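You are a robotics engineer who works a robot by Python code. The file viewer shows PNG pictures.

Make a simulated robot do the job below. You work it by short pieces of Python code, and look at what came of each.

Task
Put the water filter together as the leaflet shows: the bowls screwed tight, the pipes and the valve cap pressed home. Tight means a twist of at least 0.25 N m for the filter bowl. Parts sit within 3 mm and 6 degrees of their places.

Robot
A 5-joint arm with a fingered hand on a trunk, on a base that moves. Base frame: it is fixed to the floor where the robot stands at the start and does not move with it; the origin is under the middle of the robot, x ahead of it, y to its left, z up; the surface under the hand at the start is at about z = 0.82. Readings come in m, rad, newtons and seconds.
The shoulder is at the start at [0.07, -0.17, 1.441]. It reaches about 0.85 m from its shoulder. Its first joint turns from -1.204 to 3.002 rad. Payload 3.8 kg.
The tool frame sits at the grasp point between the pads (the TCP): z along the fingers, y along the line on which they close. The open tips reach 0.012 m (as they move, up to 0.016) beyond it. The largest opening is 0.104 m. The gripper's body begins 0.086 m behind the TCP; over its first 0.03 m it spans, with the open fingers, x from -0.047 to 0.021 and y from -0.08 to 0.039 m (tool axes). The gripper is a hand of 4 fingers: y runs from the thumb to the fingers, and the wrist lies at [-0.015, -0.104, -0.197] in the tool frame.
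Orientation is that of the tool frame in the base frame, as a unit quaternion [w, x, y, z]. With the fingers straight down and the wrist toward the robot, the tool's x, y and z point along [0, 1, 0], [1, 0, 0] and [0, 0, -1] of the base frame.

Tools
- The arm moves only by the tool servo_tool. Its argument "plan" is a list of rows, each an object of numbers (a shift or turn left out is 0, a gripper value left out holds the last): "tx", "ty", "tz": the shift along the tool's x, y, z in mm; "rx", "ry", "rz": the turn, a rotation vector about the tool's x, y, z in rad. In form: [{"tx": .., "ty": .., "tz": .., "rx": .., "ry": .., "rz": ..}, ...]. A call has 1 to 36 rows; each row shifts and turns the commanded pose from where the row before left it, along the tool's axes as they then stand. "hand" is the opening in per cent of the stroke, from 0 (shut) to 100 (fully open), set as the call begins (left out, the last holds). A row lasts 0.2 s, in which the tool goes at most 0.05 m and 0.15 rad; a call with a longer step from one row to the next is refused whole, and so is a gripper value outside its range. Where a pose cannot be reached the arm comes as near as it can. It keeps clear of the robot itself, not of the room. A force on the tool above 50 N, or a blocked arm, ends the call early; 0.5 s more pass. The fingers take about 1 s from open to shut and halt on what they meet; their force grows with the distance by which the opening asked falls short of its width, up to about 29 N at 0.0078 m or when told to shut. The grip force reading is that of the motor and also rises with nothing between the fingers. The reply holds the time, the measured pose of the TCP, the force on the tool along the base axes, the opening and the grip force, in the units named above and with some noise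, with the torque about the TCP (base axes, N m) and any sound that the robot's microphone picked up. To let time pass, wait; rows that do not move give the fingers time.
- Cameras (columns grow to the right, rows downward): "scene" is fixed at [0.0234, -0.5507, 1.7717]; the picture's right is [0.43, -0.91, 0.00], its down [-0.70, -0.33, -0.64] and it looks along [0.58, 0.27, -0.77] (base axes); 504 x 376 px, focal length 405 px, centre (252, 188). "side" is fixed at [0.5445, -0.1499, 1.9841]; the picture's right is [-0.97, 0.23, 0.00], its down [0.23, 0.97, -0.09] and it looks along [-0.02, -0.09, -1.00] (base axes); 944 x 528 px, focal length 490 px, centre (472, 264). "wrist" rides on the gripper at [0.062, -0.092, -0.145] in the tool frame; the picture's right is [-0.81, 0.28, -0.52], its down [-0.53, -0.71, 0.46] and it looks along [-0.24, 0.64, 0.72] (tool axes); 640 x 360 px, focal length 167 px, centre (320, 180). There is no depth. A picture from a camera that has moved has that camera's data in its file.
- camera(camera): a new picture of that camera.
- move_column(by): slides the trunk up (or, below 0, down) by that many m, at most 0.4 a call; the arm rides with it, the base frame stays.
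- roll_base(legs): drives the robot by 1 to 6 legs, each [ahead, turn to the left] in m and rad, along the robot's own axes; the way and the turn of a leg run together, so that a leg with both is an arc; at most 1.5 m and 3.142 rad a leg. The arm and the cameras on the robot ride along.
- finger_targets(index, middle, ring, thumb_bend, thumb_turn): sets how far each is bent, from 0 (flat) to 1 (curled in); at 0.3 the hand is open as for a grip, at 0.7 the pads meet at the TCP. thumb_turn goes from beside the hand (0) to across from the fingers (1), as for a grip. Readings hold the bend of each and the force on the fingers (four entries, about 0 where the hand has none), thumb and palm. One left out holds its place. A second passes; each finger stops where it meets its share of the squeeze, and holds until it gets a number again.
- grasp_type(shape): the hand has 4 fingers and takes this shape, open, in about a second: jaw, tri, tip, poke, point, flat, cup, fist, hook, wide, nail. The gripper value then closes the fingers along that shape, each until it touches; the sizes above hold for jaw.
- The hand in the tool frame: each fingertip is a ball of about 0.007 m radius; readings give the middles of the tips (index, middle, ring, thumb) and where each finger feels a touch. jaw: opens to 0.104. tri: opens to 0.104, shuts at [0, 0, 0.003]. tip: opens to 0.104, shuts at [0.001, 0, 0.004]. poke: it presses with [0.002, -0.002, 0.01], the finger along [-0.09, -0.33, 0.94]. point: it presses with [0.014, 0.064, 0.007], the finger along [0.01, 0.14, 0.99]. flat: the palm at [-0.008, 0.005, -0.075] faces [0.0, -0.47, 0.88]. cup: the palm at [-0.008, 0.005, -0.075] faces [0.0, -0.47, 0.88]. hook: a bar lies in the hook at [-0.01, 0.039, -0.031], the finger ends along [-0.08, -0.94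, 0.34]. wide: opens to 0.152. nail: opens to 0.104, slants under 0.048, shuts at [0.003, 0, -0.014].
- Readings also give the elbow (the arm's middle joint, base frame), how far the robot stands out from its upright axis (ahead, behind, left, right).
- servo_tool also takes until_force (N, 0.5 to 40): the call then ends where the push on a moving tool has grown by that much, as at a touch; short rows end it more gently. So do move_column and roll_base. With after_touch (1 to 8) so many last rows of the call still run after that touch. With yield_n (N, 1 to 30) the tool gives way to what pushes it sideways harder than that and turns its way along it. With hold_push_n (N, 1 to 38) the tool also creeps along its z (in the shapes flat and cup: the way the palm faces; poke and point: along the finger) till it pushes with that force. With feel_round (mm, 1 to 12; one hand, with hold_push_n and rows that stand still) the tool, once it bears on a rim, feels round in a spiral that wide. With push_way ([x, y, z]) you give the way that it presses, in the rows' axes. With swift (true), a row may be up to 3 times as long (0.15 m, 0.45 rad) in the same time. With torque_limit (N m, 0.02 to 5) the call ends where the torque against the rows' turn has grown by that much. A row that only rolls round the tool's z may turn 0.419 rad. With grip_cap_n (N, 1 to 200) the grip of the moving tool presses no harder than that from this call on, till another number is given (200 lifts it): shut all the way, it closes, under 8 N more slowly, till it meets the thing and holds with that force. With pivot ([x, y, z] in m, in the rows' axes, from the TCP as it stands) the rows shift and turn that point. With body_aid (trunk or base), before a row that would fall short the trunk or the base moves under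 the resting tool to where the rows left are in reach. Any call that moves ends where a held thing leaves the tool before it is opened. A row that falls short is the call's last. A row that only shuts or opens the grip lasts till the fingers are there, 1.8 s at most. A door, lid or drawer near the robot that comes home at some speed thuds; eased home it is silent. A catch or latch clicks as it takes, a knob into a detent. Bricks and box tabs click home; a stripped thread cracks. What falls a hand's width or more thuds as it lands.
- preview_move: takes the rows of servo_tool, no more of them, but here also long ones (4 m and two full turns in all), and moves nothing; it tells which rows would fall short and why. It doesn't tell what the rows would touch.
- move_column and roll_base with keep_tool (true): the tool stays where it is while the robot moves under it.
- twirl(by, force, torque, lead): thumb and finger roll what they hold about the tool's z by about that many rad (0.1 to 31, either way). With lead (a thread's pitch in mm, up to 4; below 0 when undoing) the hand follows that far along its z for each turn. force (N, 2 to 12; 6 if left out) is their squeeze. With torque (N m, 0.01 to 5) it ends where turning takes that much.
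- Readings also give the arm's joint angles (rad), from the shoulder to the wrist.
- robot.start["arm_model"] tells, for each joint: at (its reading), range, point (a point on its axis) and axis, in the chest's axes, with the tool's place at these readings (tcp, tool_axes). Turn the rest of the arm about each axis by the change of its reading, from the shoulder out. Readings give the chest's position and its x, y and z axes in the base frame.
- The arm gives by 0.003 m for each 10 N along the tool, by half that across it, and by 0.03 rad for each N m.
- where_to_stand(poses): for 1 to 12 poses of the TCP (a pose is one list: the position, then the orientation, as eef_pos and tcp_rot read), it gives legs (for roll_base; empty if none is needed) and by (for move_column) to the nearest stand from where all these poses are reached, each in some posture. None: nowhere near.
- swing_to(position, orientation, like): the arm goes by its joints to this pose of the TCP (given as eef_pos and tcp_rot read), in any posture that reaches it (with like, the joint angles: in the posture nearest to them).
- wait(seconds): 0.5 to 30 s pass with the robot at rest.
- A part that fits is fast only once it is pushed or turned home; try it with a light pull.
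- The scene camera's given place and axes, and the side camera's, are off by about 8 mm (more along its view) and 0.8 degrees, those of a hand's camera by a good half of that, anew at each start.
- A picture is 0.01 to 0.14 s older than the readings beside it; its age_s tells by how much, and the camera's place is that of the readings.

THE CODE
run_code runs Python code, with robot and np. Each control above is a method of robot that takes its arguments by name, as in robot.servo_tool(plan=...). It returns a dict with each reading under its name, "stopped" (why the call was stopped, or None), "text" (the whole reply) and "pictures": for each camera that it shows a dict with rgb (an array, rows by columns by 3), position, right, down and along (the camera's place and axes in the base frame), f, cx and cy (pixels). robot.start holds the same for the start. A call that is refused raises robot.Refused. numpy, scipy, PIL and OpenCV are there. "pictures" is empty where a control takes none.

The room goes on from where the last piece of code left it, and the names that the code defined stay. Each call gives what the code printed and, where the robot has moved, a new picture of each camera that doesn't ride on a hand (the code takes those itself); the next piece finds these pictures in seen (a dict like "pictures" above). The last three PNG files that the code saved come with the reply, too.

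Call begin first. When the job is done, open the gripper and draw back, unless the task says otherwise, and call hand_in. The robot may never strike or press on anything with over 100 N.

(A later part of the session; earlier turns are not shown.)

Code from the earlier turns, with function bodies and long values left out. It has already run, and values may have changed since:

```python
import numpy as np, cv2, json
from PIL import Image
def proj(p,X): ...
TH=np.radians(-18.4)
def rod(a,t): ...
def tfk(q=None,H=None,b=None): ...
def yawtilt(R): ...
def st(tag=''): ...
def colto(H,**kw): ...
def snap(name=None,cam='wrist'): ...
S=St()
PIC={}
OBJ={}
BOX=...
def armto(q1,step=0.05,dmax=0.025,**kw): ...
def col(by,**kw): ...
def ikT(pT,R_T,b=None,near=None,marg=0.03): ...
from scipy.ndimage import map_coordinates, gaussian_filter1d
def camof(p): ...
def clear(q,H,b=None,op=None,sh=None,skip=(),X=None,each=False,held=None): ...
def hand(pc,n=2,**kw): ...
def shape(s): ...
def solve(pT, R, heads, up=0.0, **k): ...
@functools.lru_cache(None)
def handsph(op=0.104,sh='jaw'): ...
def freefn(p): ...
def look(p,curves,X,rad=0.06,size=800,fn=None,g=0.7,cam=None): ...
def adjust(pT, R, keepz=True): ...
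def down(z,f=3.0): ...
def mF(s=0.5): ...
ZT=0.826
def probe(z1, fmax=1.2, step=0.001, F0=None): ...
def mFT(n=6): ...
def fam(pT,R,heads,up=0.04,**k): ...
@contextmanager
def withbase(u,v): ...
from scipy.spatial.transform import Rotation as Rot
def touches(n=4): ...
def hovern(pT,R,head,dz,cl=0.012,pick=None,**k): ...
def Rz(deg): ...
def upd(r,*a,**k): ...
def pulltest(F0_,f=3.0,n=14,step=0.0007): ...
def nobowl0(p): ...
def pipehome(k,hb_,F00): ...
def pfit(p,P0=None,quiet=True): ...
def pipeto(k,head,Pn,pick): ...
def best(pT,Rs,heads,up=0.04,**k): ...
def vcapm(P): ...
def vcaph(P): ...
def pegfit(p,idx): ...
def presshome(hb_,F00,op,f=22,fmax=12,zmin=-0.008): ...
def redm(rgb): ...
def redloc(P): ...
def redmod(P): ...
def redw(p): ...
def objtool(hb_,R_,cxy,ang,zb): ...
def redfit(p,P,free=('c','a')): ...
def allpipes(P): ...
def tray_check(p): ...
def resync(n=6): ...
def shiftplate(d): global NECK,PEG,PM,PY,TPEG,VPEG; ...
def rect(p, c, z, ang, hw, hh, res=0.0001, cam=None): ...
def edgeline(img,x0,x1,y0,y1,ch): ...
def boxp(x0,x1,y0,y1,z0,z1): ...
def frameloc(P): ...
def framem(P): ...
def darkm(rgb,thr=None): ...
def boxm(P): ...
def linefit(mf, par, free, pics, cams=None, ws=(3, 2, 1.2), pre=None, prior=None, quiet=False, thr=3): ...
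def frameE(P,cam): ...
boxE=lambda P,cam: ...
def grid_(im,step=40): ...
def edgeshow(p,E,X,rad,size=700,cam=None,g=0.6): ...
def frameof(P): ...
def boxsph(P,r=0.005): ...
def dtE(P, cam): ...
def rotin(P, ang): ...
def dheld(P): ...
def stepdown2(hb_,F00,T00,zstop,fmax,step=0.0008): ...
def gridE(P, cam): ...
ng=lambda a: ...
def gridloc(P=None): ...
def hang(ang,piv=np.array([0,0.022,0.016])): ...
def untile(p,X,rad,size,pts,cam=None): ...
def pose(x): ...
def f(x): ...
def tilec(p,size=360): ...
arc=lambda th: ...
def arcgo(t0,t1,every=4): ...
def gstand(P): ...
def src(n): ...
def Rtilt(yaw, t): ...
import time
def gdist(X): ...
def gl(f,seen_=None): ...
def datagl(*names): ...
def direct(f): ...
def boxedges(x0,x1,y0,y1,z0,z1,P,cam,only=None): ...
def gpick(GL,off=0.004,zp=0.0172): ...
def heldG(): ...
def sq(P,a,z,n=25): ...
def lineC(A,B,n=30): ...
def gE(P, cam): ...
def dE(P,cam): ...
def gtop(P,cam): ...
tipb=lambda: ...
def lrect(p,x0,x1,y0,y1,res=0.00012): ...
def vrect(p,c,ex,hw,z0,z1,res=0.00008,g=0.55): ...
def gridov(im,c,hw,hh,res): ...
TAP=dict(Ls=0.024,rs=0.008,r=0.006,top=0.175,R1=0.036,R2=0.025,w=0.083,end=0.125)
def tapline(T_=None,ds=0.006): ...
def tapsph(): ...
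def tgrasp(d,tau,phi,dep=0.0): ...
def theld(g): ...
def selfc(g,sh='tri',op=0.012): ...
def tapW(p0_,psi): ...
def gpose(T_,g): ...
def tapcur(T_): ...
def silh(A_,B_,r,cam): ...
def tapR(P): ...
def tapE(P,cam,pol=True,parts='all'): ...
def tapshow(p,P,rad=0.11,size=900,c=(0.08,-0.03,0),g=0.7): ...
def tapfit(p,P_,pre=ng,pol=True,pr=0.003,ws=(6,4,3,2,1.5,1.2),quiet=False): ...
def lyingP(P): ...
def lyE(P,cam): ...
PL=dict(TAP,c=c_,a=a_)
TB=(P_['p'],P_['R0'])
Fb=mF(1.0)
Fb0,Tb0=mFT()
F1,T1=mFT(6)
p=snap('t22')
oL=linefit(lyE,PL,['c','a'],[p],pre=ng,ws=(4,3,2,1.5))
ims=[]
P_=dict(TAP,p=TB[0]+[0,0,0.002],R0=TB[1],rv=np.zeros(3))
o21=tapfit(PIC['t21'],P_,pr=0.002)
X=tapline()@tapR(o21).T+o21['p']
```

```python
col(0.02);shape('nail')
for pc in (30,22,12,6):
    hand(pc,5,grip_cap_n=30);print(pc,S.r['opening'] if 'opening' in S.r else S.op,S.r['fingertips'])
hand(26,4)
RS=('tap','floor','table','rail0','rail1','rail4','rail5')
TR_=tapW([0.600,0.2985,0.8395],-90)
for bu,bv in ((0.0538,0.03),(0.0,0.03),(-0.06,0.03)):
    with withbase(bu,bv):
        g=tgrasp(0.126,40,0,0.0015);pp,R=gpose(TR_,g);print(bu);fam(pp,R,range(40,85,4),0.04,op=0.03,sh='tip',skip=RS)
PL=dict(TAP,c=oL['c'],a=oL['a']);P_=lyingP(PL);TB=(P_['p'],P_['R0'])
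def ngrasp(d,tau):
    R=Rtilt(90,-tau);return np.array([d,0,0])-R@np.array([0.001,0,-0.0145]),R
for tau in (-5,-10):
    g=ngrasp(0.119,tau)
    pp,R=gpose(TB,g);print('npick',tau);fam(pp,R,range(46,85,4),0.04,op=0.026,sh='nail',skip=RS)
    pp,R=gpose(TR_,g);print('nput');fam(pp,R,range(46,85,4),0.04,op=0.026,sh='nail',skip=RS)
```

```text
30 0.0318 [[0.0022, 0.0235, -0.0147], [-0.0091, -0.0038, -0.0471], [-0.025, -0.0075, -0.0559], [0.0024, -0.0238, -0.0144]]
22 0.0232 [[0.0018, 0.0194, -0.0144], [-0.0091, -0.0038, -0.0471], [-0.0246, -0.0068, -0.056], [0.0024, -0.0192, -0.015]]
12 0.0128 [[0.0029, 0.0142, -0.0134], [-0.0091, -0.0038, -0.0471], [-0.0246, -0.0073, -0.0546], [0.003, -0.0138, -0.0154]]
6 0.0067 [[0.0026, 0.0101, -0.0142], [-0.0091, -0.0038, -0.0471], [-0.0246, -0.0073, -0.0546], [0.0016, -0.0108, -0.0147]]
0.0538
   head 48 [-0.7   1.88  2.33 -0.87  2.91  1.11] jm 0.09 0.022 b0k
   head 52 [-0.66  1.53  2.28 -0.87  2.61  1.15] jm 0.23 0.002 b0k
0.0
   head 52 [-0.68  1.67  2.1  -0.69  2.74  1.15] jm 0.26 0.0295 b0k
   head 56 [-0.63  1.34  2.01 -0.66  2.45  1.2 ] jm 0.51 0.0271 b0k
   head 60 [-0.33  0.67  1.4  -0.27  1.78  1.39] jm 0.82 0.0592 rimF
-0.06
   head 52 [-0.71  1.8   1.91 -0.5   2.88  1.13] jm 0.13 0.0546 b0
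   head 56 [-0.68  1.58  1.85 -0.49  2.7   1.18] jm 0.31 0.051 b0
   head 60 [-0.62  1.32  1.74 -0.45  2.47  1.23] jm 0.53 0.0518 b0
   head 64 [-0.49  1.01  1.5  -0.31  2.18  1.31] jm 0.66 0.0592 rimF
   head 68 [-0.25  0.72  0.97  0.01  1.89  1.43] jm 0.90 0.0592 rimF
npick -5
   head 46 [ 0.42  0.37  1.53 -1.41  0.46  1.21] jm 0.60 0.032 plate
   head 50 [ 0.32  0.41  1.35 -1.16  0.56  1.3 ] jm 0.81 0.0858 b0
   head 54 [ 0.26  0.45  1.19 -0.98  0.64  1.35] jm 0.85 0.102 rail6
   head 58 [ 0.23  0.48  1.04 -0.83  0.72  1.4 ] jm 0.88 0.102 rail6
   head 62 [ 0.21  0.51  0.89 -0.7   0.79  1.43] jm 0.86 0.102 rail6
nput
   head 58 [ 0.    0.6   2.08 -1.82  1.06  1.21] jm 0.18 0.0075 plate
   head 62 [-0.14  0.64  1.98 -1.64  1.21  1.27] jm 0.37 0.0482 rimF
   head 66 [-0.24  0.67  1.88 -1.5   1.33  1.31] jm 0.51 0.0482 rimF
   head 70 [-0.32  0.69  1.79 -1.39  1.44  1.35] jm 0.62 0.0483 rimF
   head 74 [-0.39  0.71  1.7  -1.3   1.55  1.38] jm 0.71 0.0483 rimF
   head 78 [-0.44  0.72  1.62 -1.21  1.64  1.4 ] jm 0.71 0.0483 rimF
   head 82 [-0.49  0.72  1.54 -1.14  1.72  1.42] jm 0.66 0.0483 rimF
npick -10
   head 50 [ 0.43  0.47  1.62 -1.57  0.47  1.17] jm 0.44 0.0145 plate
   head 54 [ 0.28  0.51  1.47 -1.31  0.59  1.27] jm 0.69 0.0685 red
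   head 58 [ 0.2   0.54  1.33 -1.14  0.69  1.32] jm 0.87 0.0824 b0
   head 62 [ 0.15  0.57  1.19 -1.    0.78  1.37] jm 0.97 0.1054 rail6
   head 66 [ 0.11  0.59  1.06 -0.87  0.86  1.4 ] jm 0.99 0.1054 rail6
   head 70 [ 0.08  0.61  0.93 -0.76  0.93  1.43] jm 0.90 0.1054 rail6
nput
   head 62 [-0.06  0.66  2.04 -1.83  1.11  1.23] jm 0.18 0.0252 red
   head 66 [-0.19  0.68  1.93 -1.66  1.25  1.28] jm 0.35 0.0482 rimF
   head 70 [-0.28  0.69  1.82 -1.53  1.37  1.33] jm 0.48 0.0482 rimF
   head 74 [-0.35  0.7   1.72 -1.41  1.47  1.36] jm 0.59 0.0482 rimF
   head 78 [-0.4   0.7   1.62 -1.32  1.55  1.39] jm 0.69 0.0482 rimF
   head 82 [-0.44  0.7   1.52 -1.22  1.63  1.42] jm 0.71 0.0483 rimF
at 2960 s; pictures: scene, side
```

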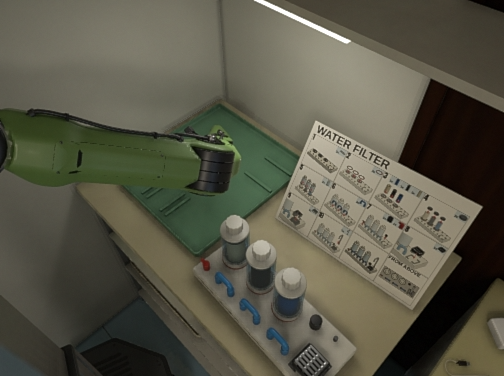

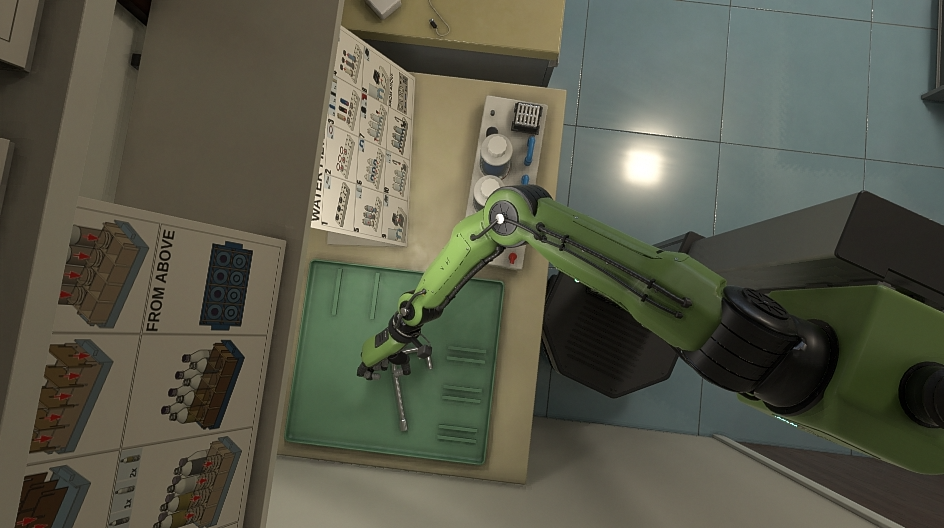

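```python
gn=ngrasp(0.119,-10);pp,R=gpose(TB,gn)
ok=hovern(pp,R,66,0.045,cl=0.012,pick=lambda x:x[5]);print(ok);st()
p=snap('t23');oL=linefit(lyE,PL,['c','a'],[p,PIC['t22']],pre=ng,ws=(3,2,1.5));print(PL['c'],PL['a'])
PL=dict(TAP,c=oL['c'],a=oL['a']);P_=lyingP(PL);TB=(P_['p'],P_['R0']);pp,R=gpose(TB,gn)
adjust(pp+[0,0,0.045],R);down(pp[2]+0.006,2.0);Fb=mF(1.0);Fb0,Tb0=mFT()
print(probe(pp[2]-0.002,1.0,0.0007,Fb));st();print(pp)
p=snap('t24');Image.fromarray(tapshow(p,P_,0.12)).save('a.png')
```

```text
True
 t=2968 T [0.7224 0.2024 0.8626] read [0.7223 0.2015 0.8637] yaw 14.9 tilt 9.3 q [ 0.1077  0.5947  1.0703 -0.8766  0.862 ] H 1.4440 F [0.3, 0.3, 0.4] open 0.0265 grip 0.0 stop None 
linefit n 271 med 0.49 {'c': [0.689, 0.3209], 'a': -1.2977}
[0.6905 0.3208] -1.3088646189553348
  contact at 0.8192 [ 0.2 -0.1  1.9]
(False, array([ 0.1881, -0.1061,  1.94  ]))
 t=2987 T [0.7226 0.2023 0.8192] read [0.722  0.202  0.8201] yaw 15.5 tilt 9.2 q [ 0.1118  0.5904  1.0546 -0.8578  0.8519] H 1.4038 F [0.4, -0.5, 2.4] open 0.0263 grip 0.1 stop None ['mean force: [0.28, 0.23, 1.99]', 'touch: [[0.0065, 0.0167, -0.006], -, -, -]']
[0.722  0.2031 0.8186]
at 2987 s; pictures: scene, side, a.png
```

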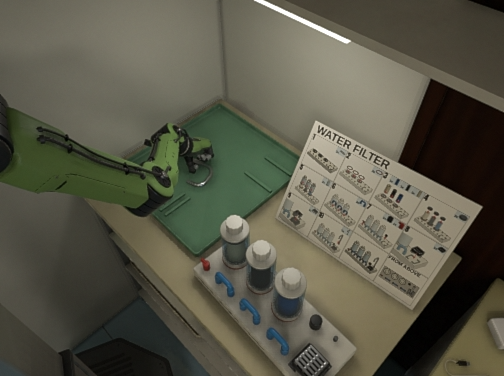

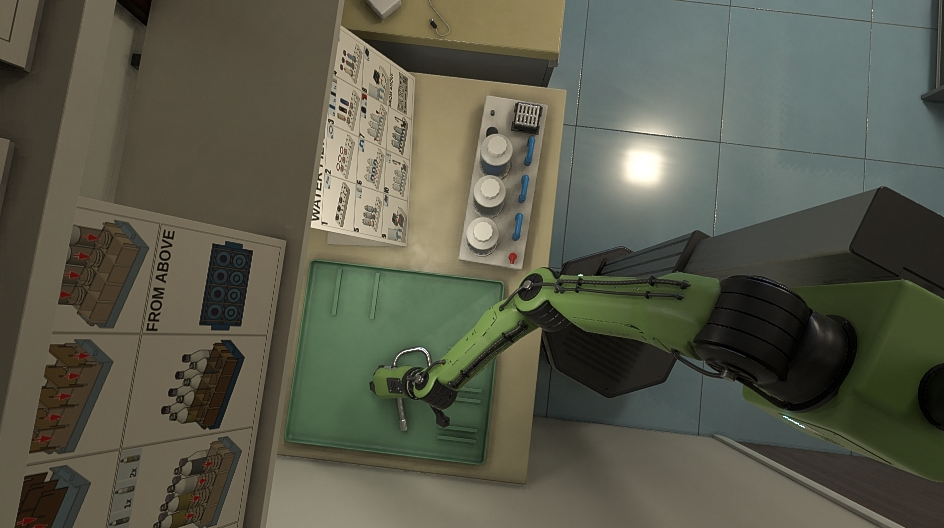

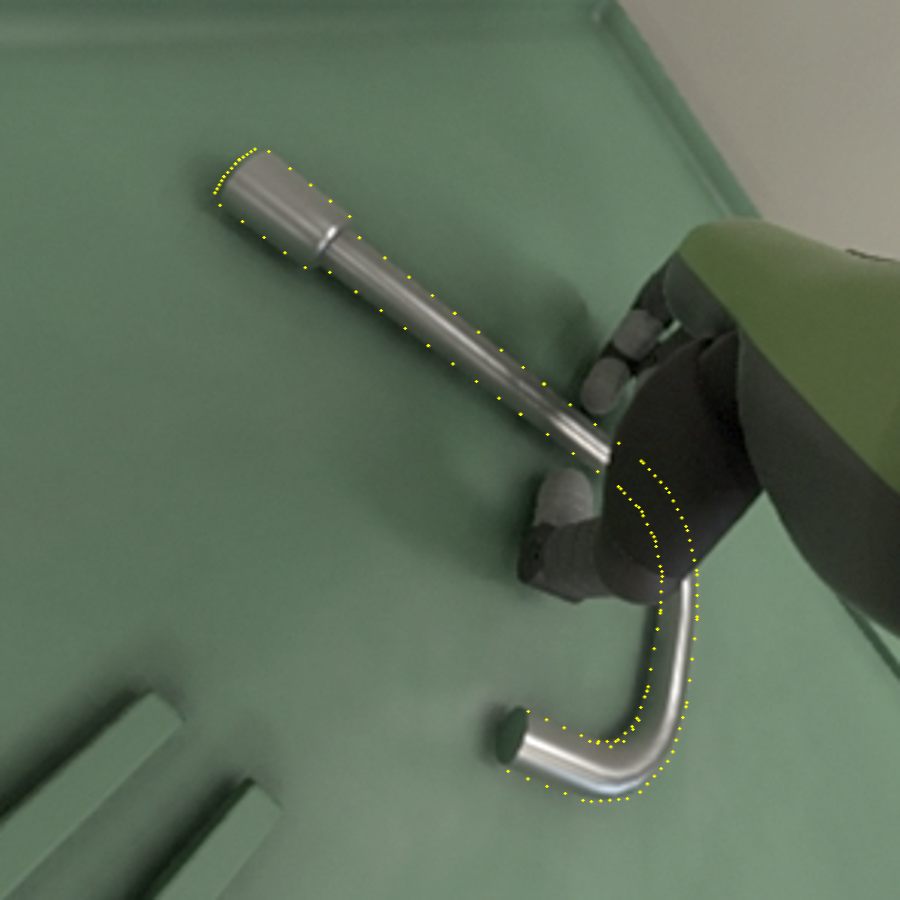

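```python
col(-0.0004);hand(0,10,grip_cap_n=5);st();print(mF()-Fb,S.r['fingertips'])
hand(0,8,grip_cap_n=11);st();print(mF()-Fb,S.r['fingertips'])
z0_=tfk()[0][2];snap('t25');col(0.002);hand(0,5);st();print(mF()-Fb);col(0.010);st();F1,T1=mFT(6);print('F',(F1-Fb0).round(2),'T',(T1-Tb0).round(3));print(touches(),S.r['fingertips'])
p=snap('t26');P_=dict(TAP,p=TB[0]+[0,0,tfk()[0][2]-z0_],R0=TB[1],rv=np.zeros(3))
Image.fromarray(np.hstack([tapshow(PIC['t25'],dict(P_,p=TB[0]),0.12),tapshow(p,P_,0.12)])).save('a.png')
```

```text
t=2990 T [0.7226 0.2023 0.819 ] read [0.722  0.2027 0.8204] yaw 15.5 tilt 9.2 q [ 0.1112  0.5907  1.0559 -0.8585  0.8524] H 1.4034 F [1.1, 0.0, 2.3] open 0.0079 grip 5.1 stop None ['mean force: [0.86, -0.27, 2.72]', 'touch: [[0.0059, 0.0086, -0.0111], -, -, [0.0028, -0.008, -0.0143]]', "joints allow a turn about the tool's z of: [0.0, 0.0]"]
[ 1.0435 -0.0639  2.54  ] [[0.0038, 0.0087, -0.0137], [-0.0079, -0.0034, -0.0576], [-0.0252, -0.0049, -0.064], [0.0037, -0.0129, -0.0147]]
 t=2992 T [0.7226 0.2023 0.819 ] read [0.7226 0.2022 0.8192] yaw 15.5 tilt 9.2 q [ 0.1112  0.5907  1.0559 -0.8585  0.8524] H 1.4034 F [1.2, -1.5, 2.5] open 0.0071 grip 10.9 stop None ['mean force: [0.79, -0.54, 2.95]', 'touch: [[0.0062, 0.0072, -0.0117], -, -, [0.0032, -0.0068, -0.0152]]', "joints allow a turn about the tool's z of: [0.0, 0.0]"]
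[ 0.667  -0.4526  2.63  ] [[0.0049, 0.0099, -0.0136], [-0.0083, -0.0017, -0.0586], [-0.0247, -0.0044, -0.0649], [0.0037, -0.0129, -0.0147]]
 t=2994 T [0.7225 0.2023 0.8209] read [0.7228 0.2028 0.8216] yaw 15.5 tilt 9.2 q [ 0.1111  0.5907  1.0557 -0.8585  0.8525] H 1.4054 F [0.1, -0.1, 0.1] open 0.0069 grip 4.6 stop None ['mean force: [0.01, -0.07, -0.47]', 'touch: [[0.0043, 0.0038, -0.0129], -, -, [0.0027, -0.0078, -0.0134]]', "joints allow a turn about the tool's z of: [0.0, 0.0]"]
[ 0.0377 -0.3985  0.02  ]
 t=2996 T [0.7225 0.2022 0.8309] read [0.7222 0.2012 0.8308] yaw 15.5 tilt 9.2 q [ 0.1108  0.5908  1.056  -0.8587  0.8528] H 1.4154 F [-0.5, -0.3, -1.9] open 0.0071 grip 5.2 stop None ['touch: [[0.0041, 0.0035, -0.0144], -, -, [0.0026, -0.0082, -0.0143]]']
F [-0.06 -0.17 -0.62] T [ 0.019 -0.048  0.007]
[array([ 0.004 ,  0.004 , -0.0139]), None, None, array([ 0.0031, -0.0081, -0.014 ])] [[0.0046, 0.009, -0.0148], [-0.0079, -0.0027, -0.0591], [-0.0252, -0.005, -0.0644], [0.0034, -0.0135, -0.0149]]
at 3003 s; pictures: scene, side, a.png
```

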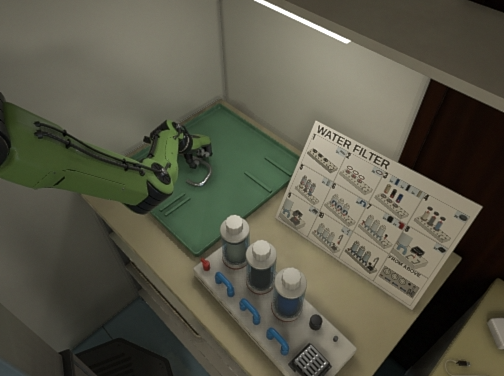

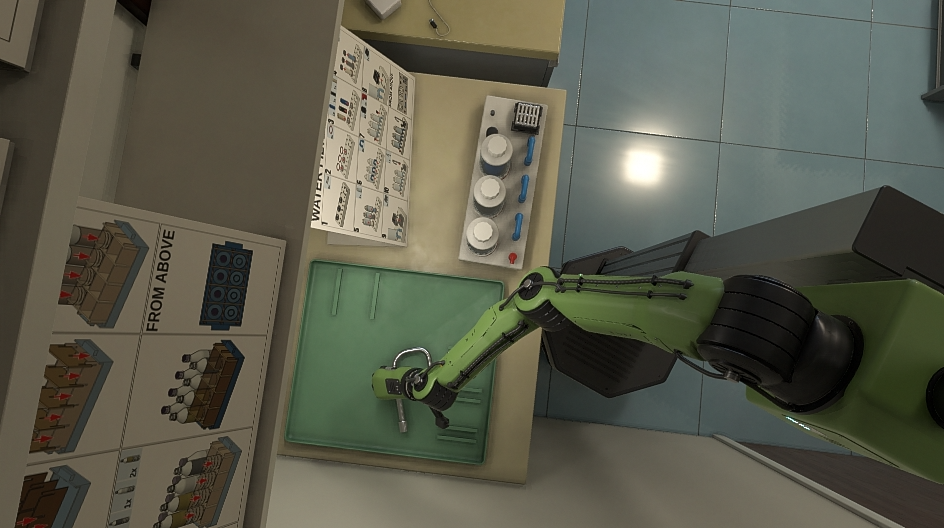

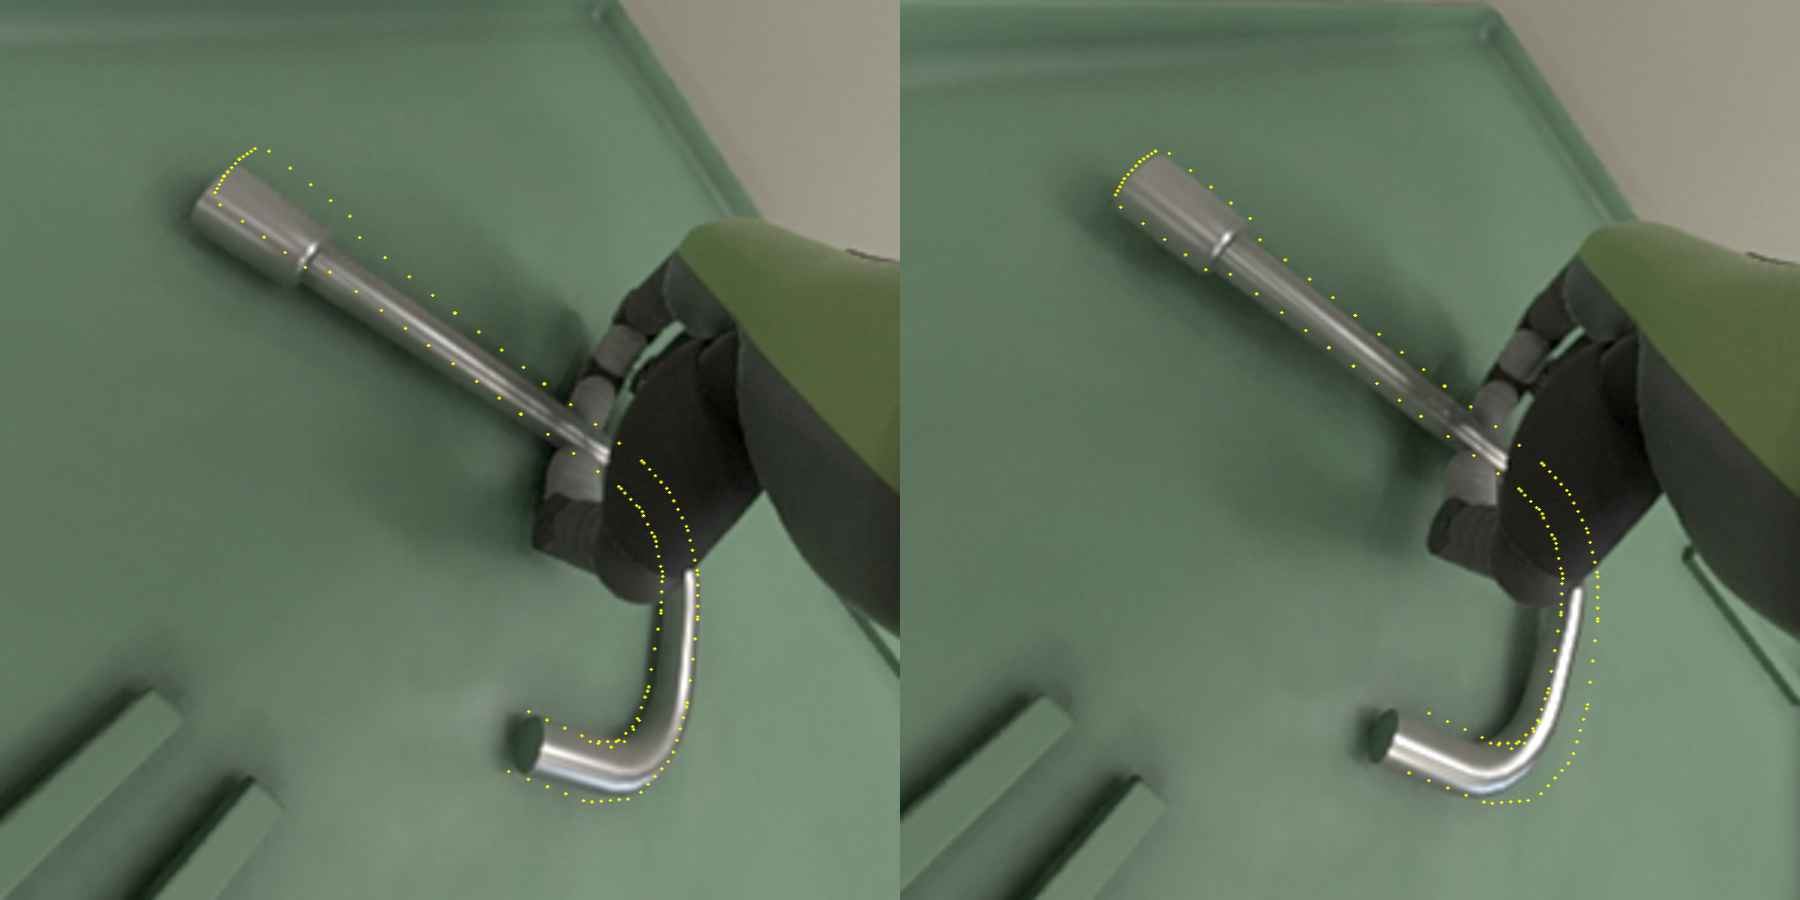

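```python
print(probe(0.8212,2.5,0.002,Fb));st()
for cap in (14,20):
    hand(0,8,grip_cap_n=cap);st();print(mF()-Fb,S.r['fingertips'])
    if S.r['grip_force' if 'grip_force' in S.r else [k for k in S.r if 'grip' in k][0]]>10: break
print(S.r['text'])
```

```text
(True, array([ 0.2878, -0.0097, -0.02  ]))
 t=3009 T [0.7226 0.2024 0.8212] read [0.722  0.2033 0.8213] yaw 15.5 tilt 9.3 q [ 0.1101  0.5911  1.0577 -0.8597  0.8534] H 1.4055 F [-0.4, 0.4, -1.2] open 0.0069 grip 5.3 stop None ['mean force: [0.26, -0.06, -0.01]', 'touch: [[0.0039, 0.0039, -0.0142], -, -, [0.0027, -0.007, -0.0135]]']
 t=3010 T [0.7226 0.2023 0.8212] read [0.7222 0.2032 0.8214] yaw 15.5 tilt 9.3 q [ 0.1101  0.5911  1.0577 -0.8597  0.8534] H 1.4055 F [0.2, -0.2, -0.1] open 0.0066 grip 6.7 stop None ['mean force: [-0.18, 0.22, -0.29]', 'touch: [[0.0035, 0.0035, -0.0136], -, -, [0.0031, -0.0086, -0.0146]]', "joints allow a turn about the tool's z of: [0.0, 0.0]"]
[ 0.0159  0.2055 -0.31  ] [[0.0046, 0.009, -0.0148], [-0.0076, -0.0017, -0.0591], [-0.0245, -0.0044, -0.0645], [0.0029, -0.013, -0.0143]]
 t=3013 T [0.7226 0.2024 0.8212] read [0.7222 0.2032 0.8214] yaw 15.5 tilt 9.3 q [ 0.1101  0.5911  1.0577 -0.8597  0.8534] H 1.4055 F [0.2, -0.5, -0.9] open 0.006 grip 9.1 stop None ['mean force: [0.19, -0.17, 0.16]', 'touch: [[0.003, 0.0043, -0.0136], -, -, [0.0031, -0.0085, -0.0141]]', "joints allow a turn about the tool's z of: [0.0, 0.0]"]
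[ 0.0065  0.2973 -0.18  ] [[0.0046, 0.009, -0.0148], [-0.0076, -0.0017, -0.0591], [-0.0245, -0.0044, -0.0645], [0.0029, -0.013, -0.0143]]
time_s: 3013.1
eef_pos: [0.7494, -0.0351, 0.8213]
tcp_rot: [0.054, 0.722, 0.687, -0.058]
ft_force: [-0.1, 0.7, -0.7]
mean force: [0.09, 0.32, -0.17]
torque: [0.01, -0.03, -0.01]
opening: 0.0062
gripper_force: 8.6
shape: nail
bend: [0.75, 1.0, 1.0, 0.5, 1.0]
finger forces: [7.7, 0.0, 0.1, 0.1, 7.6, 0.1]
fingertips: [[0.0046, 0.009, -0.0148], [-0.0076, -0.0017, -0.0591], [-0.0245, -0.0044, -0.0645], [0.0029, -0.013, -0.0143]]
touch: [[0.0034, 0.0039, -0.0128], -, -, [0.0036, -0.0076, -0.0138]]
joint angles: [0.115, 0.588, 0.0, 1.044, 0.0, -0.85, 0.85]
elbow: [0.4107, -0.1346, 1.13]
trunk travel left (down, up): [-0.858, 0.082]
robot x, y, heading: [0.0622, 0.0078, 0.829]
stands out: [0.482, 0.272, 0.309, 0.588]
chest position: [0.0588, 0.0127, 1.4082]
chest axes: [[0.6751, 0.7377, 0.0], [-0.7377, 0.6751, 0.0003], [0.0002, -0.0002, 1.0]]
at 3013 s; pictures: scene, side
```

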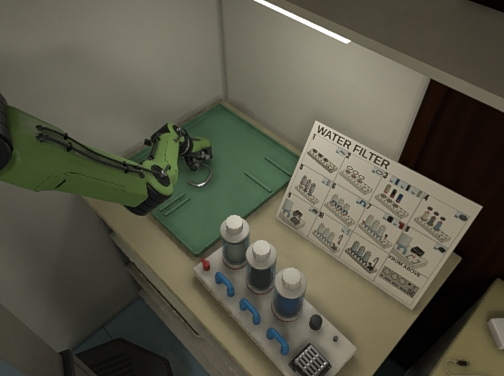

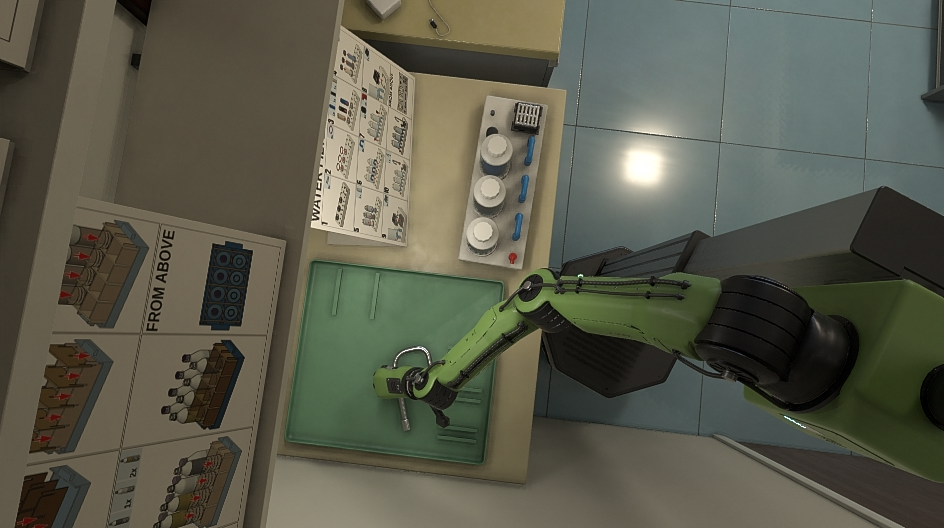

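```python
hand(0,8,grip_cap_n=29);st();print(S.r['finger forces'],S.r['fingertips'])
z0_=tfk()[0][2];p0_=snap('t27');col(0.012);st();F1,T1=mFT(4);print('F',(F1-Fb0).round(2),'T',(T1-Tb0).round(3));print(S.r['finger forces'],S.r['fingertips'])
p=snap('t28');oL=linefit(lyE,PL,['c','a'],[p0_],pre=ng,ws=(6,4,3,2,1.5));P0_l=lyingP(oL)
P_=dict(P0_l,p=P0_l['p']+[0,0,tfk()[0][2]-z0_])
Image.fromarray(np.hstack([tapshow(p0_,P0_l,0.12),tapshow(p,P_,0.12)])).save('a.png')
```

```text
t=3015 T [0.7225 0.2024 0.8212] read [0.7222 0.2031 0.8215] yaw 15.5 tilt 9.3 q [ 0.1101  0.5911  1.0577 -0.8597  0.8534] H 1.4055 F [0.9, 0.3, 0.0] open 0.0053 grip 12.6 stop None ['mean force: [0.04, 0.06, -0.11]', 'touch: [[0.0055, 0.0041, -0.0125], -, -, [0.0042, -0.0078, -0.0133]]', "joints allow a turn about the tool's z of: [0.0, 0.0]"]
[11.4, 0.0, 0.1, 0.0, 11.1, 0.0] [[0.0052, 0.0077, -0.0138], [-0.0076, -0.0017, -0.0591], [-0.0245, -0.0044, -0.0645], [0.0041, -0.0125, -0.0149]]
 t=3016 T [0.7226 0.2023 0.8332] read [0.7233 0.2013 0.8332] yaw 15.5 tilt 9.3 q [ 0.11    0.5912  1.0576 -0.8595  0.8535] H 1.4175 F [0.5, 0.4, -1.6] open 0.0055 grip 22.9 stop None ['touch: [[0.0048, 0.0037, -0.0137], -, -, [0.0045, -0.008, -0.0143]]']
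F [ 0.06 -0.11 -0.92] T [ 0.011 -0.04   0.006]
[26.0, 0.1, 0.0, 0.0, 25.3, 0.0] [[0.0041, 0.008, -0.014], [-0.0076, -0.0017, -0.0591], [-0.0245, -0.0044, -0.0645], [0.004, -0.0123, -0.016]]
linefit n 119 med 0.61 {'c': [0.6866, 0.319], 'a': -1.2763}
at 3018 s; pictures: scene, side, a.png
```

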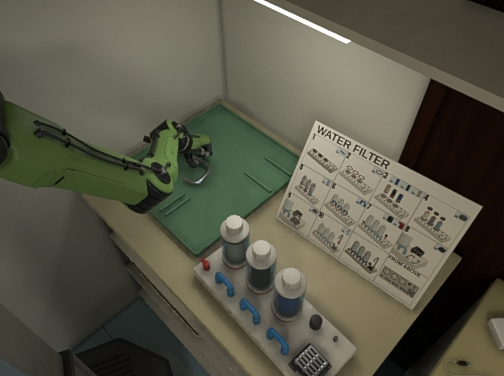

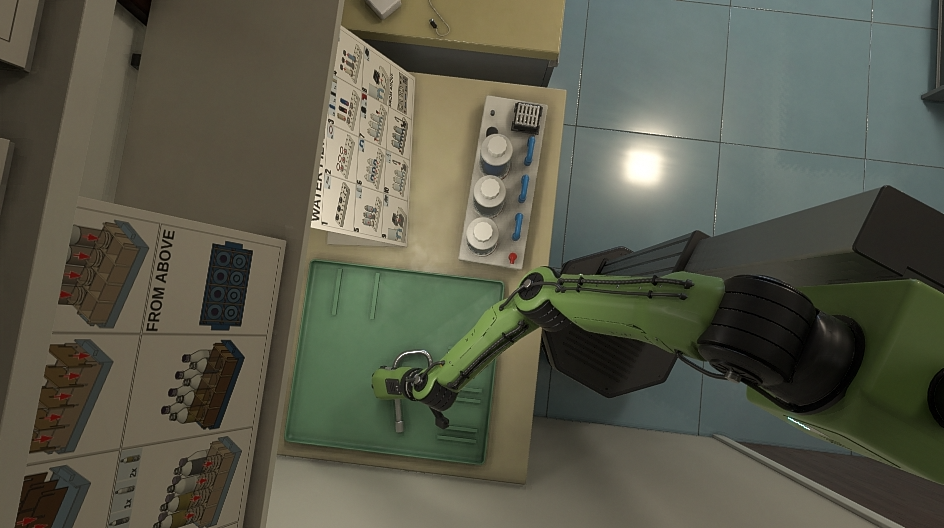

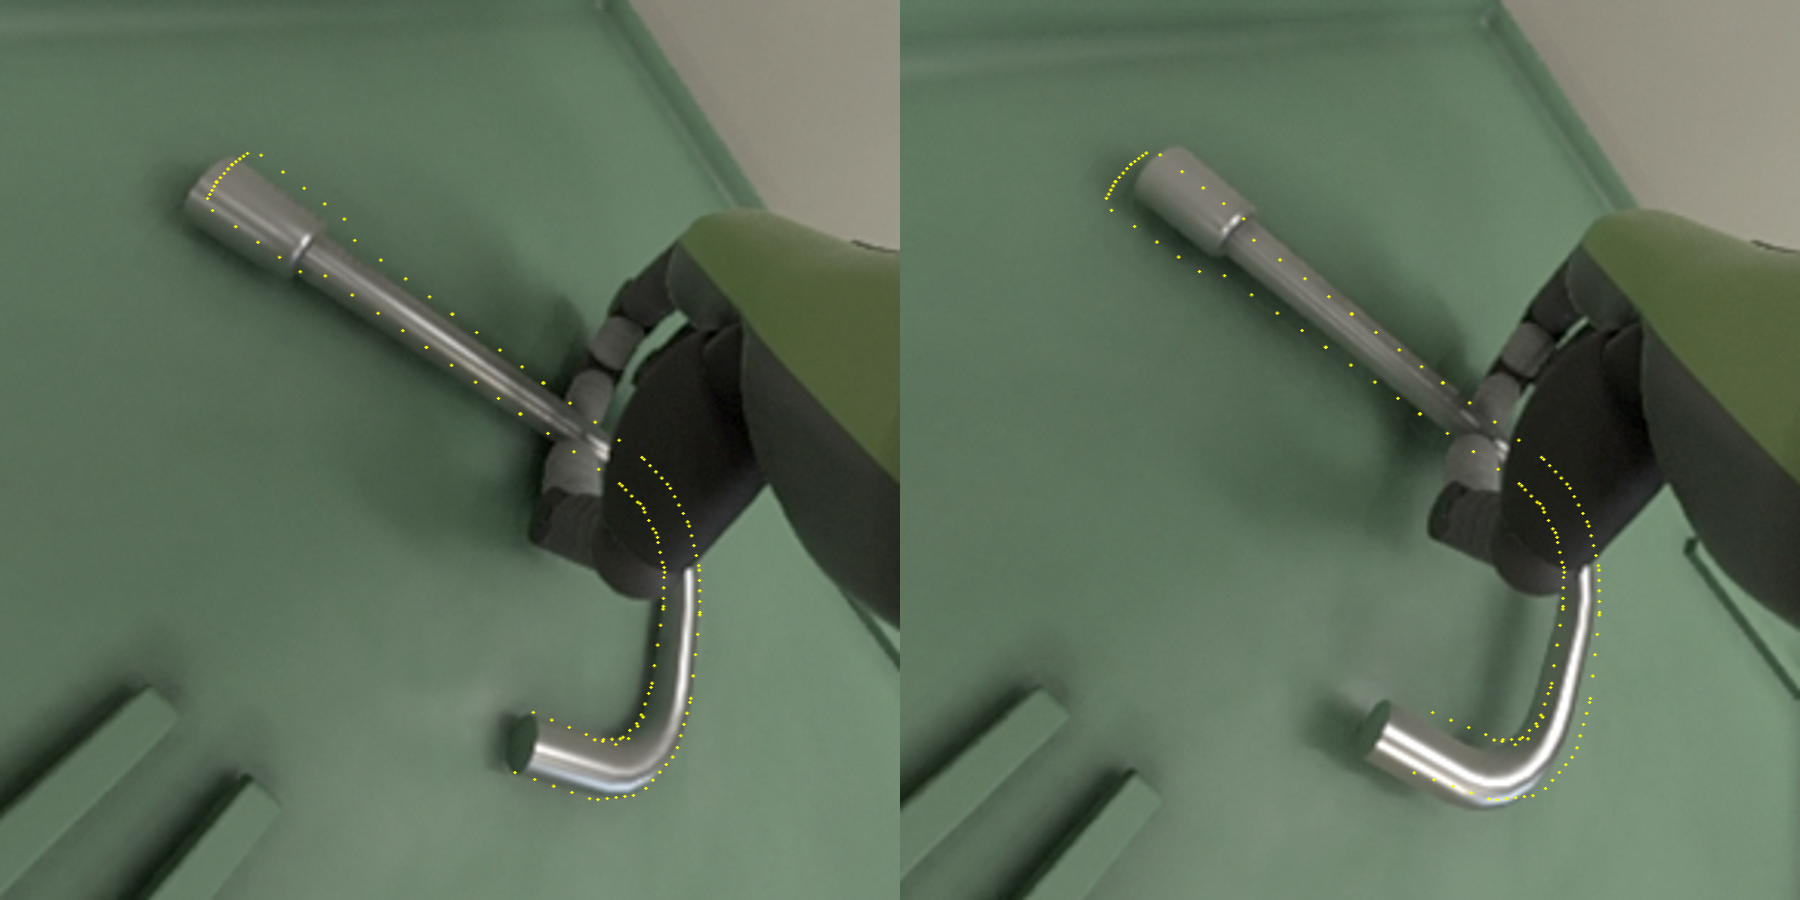

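```python
col(0.02);st();print(S.r['finger forces'],S.r['fingertips']);p=snap('t29');ps=snap('sC','side')
from scipy.optimize import minimize
def tapmask(cam,p_,R_,shape_,sc=1.0):
    X=tapsph();A=np.r_[np.c_[np.linspace(0.004,0.022,7),np.zeros((7,2)),np.full(7,TAP['rs'])],X[X[:,3]<0.007]]
    A[0,0]=0.005;W_=A[:,:3]@R_.T+p_;uv=proj(cam,W_);z=(W_-cam['position'])@cam['along'];return uv,cam['f']*A[:,3]/z
def ridge(p,cam,im,p_,R_,fr=None):
    # mean of (inside - outside) across the tube along its centre line
    X=tapline(ds=0.004);rr=np.where((X[:,0]<TAP['Ls'])&(X[:,1]>-0.01),TAP['rs'],TAP['r']);W_=X@R_.T+p_;T_=np.gradient(W_,axis=0);V_=W_-cam['position'];N_=np.cross(T_,V_);N_/=np.linalg.norm(N_,axis=1)[:,None]
    def smp(Y): uv=proj(cam,Y);return map_coordinates(im,[uv[:,1],uv[:,0]],order=1,mode='nearest'),uv
    c,uv=smp(W_);ok=(uv[:,0]>2)&(uv[:,0]<im.shape[1]-3)&(uv[:,1]>2)&(uv[:,1]<im.shape[0]-3)
    if fr is not None: ok&=np.array(fr(uv))>4
    ins=sum(smp(W_+k*rr[:,None]*N_)[0] for k in (-0.6,0,0.6))/3;out=sum(smp(W_+k*(rr[:,None]+0.003)*N_)[0] for k in (-1,1))/2
    e0=smp(np.array([W_[0]+R_[:,0]*0.004,W_[0]-R_[:,0]*0.007,W_[-1]+R_[:,0]*0.004,W_[-1]-R_[:,0]*0.007]))[0]
    return ((ins-out)*ok).sum()+3*(e0[0]-e0[1])
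def notgreen(p,sig=0.8):
    from scipy.ndimage import gaussian_filter
    a=p['rgb'].astype(float)+4;g=(a[...,1]-a[...,0])/a.sum(-1);return gaussian_filter(np.clip(1-(g-0.02)/0.06,0,1),sig)
def pinfit(pics,pinW,d0,R0,fixd=False,starts=12,spread=0.12):
    C=[camof(p) for p in pics];FRs=[freefn(p) if 'q' in p else None for p in pics];rs=np.random.RandomState(1);best=None
    for sig,n in ((2.5,starts),(0.8,1)):
        I=[notgreen(p,sig if 'q' in p else 0.7) for p in pics]
        def f(x):
            R_=rod3(x[:3])@R0;d=d0+x[3]*0.1;p_=pinW+x[4:7]*0.1-R_[:,0]*d
            return -sum(ridge(p,c,im,p_,R_,fr)*(1 if 'q' in p else 0.4) for p,c,im,fr in zip(pics,C,I,FRs))+((x[4:7]*0.1/0.001)**2).sum()*0.5+(x[3]*0.1/0.003)**2*0.5
        S_=[np.r_[rs.randn(3)*spread*(i>0),np.zeros(4)] for i in range(n)] if best is None else [best.x]
        best=min((minimize(f,x0_,method='Powell',options=dict(xtol=1e-3,ftol=1e-4,direc=np.eye(7)*0.02)) for x0_ in S_),key=lambda r:r.fun)
    x=best.x;R_=rod3(x[:3])@R0;d=d0+x[3]*0.1;print('score %.1f'%-best.fun,'d %.4f'%d,'shift',(x[4:7]*0.1).round(4),'rot',np.degrees(x[:3]).round(1))
    return dict(TAP,p=pinW+x[4:7]*0.1-R_[:,0]*d,R0=R_,rv=np.zeros(3),d=d)
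rod3=lambda v:Rot.from_rotvec(v).as_matrix()
pT,Rt=tfk();t0=time.time();o29=pinfit([p,ps],pT+Rt@np.array([0.0043,-0.002,-0.0142]),0.117,Rz(-80),starts=6);print(time.time()-t0)
X=tapline()@o29['R0'].T+o29['p'];print((X[[0,20,33,-1]]-[0,0,ZT]).round(4))
Image.fromarray(np.hstack([tapshow(p,o29,0.12),tapshow(ps,o29,0.12)])).save('a.png')
```

```text
t=3019 T [0.7227 0.2023 0.8531] read [0.7225 0.2025 0.8522] yaw 15.5 tilt 9.2 q [ 0.1102  0.5911  1.0572 -0.8593  0.8534] H 1.4375 F [0.6, 0.9, -0.9] open 0.005 grip 29.5 stop None ['touch: [[0.0026, 0.0039, -0.0111], -, -, [0.0035, -0.0065, -0.0139]]']
[26.4, 0.0, 0.1, 0.0, 25.9, 0.0] [[0.0041, 0.008, -0.014], [-0.0076, -0.0017, -0.0591], [-0.0245, -0.0044, -0.0645], [0.004, -0.0123, -0.016]]
score 54.7 d 0.1164 shift [ 0.0005  0.0002 -0.0001] rot [-1.8 -2.7  1.1]
7.795757532119751
[[0.6971 0.3223 0.0357]
 [0.7202 0.2046 0.0405]
 [0.6974 0.1441 0.0413]
 [0.6408 0.1839 0.0374]]
at 3019 s; pictures: scene, side, a.png
```

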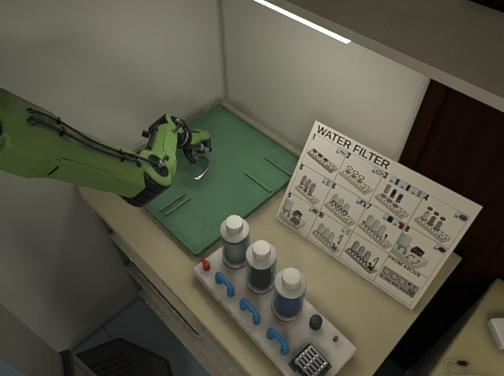

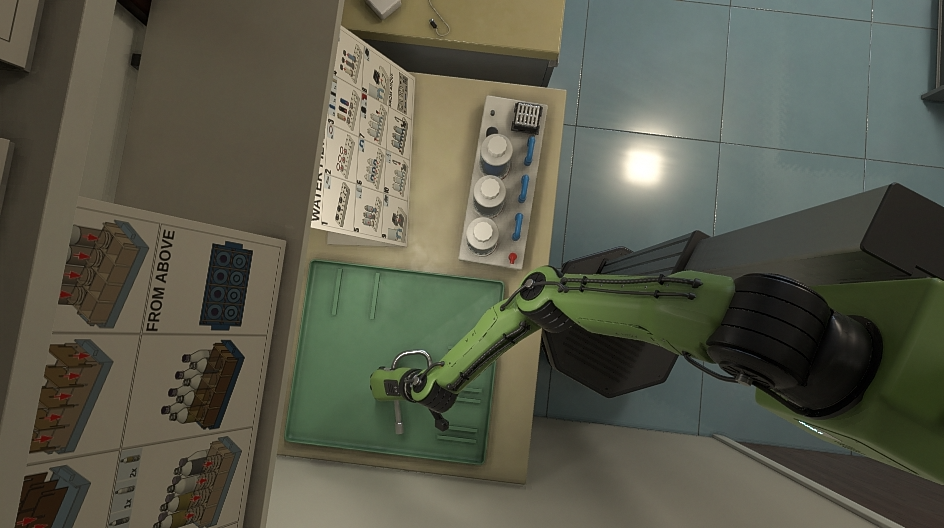

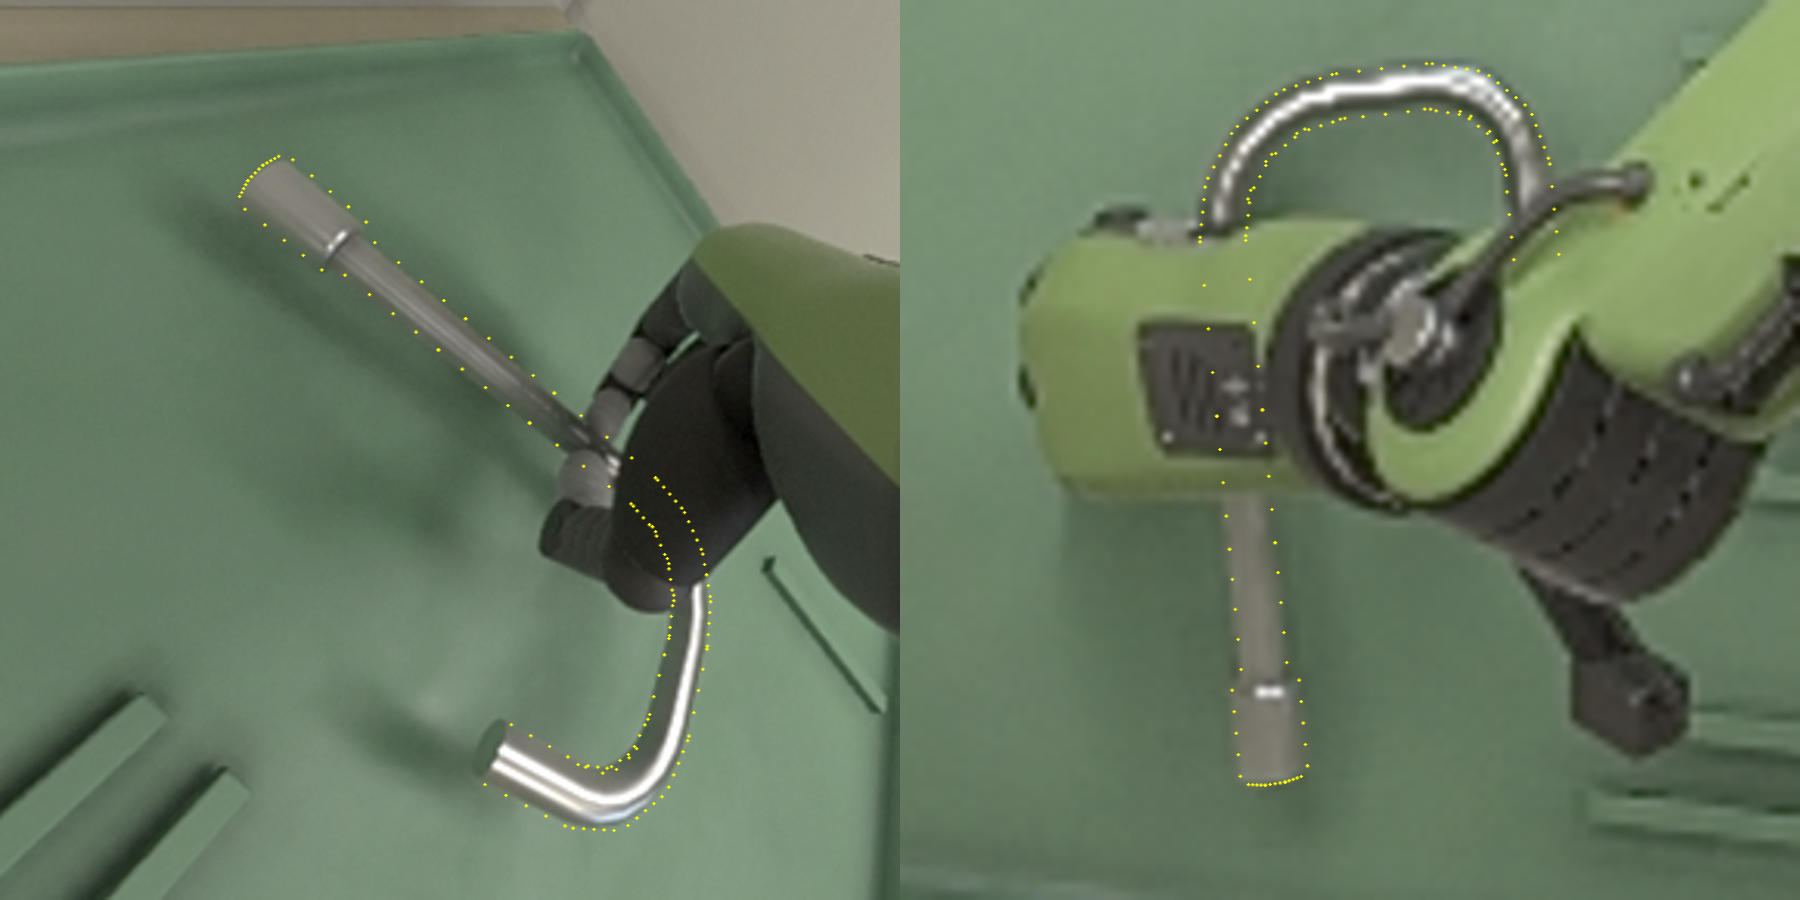

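```python
gh=(o29['R0'].T@(pT-o29['p']),o29['R0'].T@Rt);S.held=theld(gh)
for k in [k for k in OBJ if k.startswith('tap')]: del OBJ[k]
pp,R=gpose(TR_,gh);L=ikT(pp+[0,0,0.02],R);print([x.round(2) for x in L],yawtilt(R));x1=max(L,key=lambda x:x[5]);x0=np.r_[S.q,S.H]
for t in np.linspace(0,1,7):
    q=x0[:5]+(x1[:5]-x0[:5])*t;p_,R_=tfk(q,S.H);print(round(t,2),p_.round(3),(R_@gh[1].T)[2].round(2),clear(q,S.H))
qm=(x0[:5]+x1[:5])/2;Hm=S.H+0.862-tfk(qm,S.H)[0][2]
assert min(clear(x0[:5]+(x1[:5]-x0[:5])*t,S.H+0.01)[0] for t in np.linspace(0,1,12))>0.015
col(0.01);assert armto(qm,step=0.03,dmax=0.006);colto(min(S.H,Hm));st()
assert min(clear(qm+(x1[:5]-qm)*t,S.H)[0] for t in np.linspace(0,1,12))>0.015
assert armto(x1[:5],step=0.03,dmax=0.006);colto(x1[5]);st();print(S.r['finger forces'],S.r['fingertips'])
p=snap('t30');ps=snap('sD','side');pT,Rt=tfk()
o30=pinfit([p,ps],pT+Rt@np.array([0.0043,-0.002,-0.0142]),0.1164,Rt@gh[1].T,starts=3,spread=0.06)
X=tapline()@o30['R0'].T+o30['p'];print((X[[0,20,33,-1]]-[0,0,ZT]).round(4))
Image.fromarray(np.hstack([tapshow(p,o30,0.14),tapshow(ps,o30,0.14)])).save('a.png')
```

```text
[array([-0.23,  0.63,  1.78, -1.4 ,  1.23,  1.36])] (np.float64(4.407942251089045), np.float64(7.093576126286534))
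0.0 [0.723 0.202 0.853] [0.04 0.04 1.  ] (0.0274, 'floor')
0.17 [0.707 0.2   0.863] [0.03 0.03 1.  ] (0.0379, 'floor')
0.33 [0.689 0.198 0.873] [0.03 0.03 1.  ] (0.0455, 'rail1')
0.5 [0.669 0.194 0.884] [0.02 0.02 1.  ] (0.0568, 'rail1')
0.67 [0.648 0.189 0.896] [0.01 0.01 1.  ] (0.069, 'rail1')
0.83 [0.625 0.183 0.908] [0.01 0.01 1.  ] (0.0793, 'rail2')
1.0 [0.601 0.176 0.922] [ 0. -0.  1.] (0.0871, 'rimF')
 t=3024 T [0.6697 0.1937 0.8621] read [0.6698 0.1933 0.8632] yaw 9.9 tilt 8.0 q [-0.0602  0.6122  1.4189 -1.1295  1.0402] H 1.4156 F [0.4, 0.4, -1.4] open 0.0048 grip 29.6 stop None ['touch: [[0.002, 0.0043, -0.0113], -, -, [0.002, -0.0066, -0.0142]]']
 t=3028 T [0.6016 0.1761 0.8465] read [0.6021 0.1775 0.8485] yaw 4.5 tilt 7.1 q [-0.2298  0.633   1.7817 -1.4016  1.2277] H 1.3614 F [-0.6, -0.2, -1.7] open 0.005 grip 28.8 stop None ['touch: [[0.0027, 0.004, -0.0122], -, -, [0.0015, -0.0076, -0.0143]]']
[27.5, 0.0, 0.0, 0.0, 26.2, 0.0] [[0.0039, 0.0083, -0.0137], [-0.0076, -0.0017, -0.0591], [-0.0245, -0.0044, -0.0645], [0.0022, -0.0122, -0.0155]]
score 55.1 d 0.1163 shift [0.0005 0.0001 0.0001] rot [-2.4  3.2  8.2]
[[0.5832 0.297  0.0298]
 [0.6006 0.1783 0.0343]
 [0.5751 0.1191 0.0384]
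 [0.5204 0.1617 0.0393]]
at 3028 s; pictures: scene, side, a.png
```

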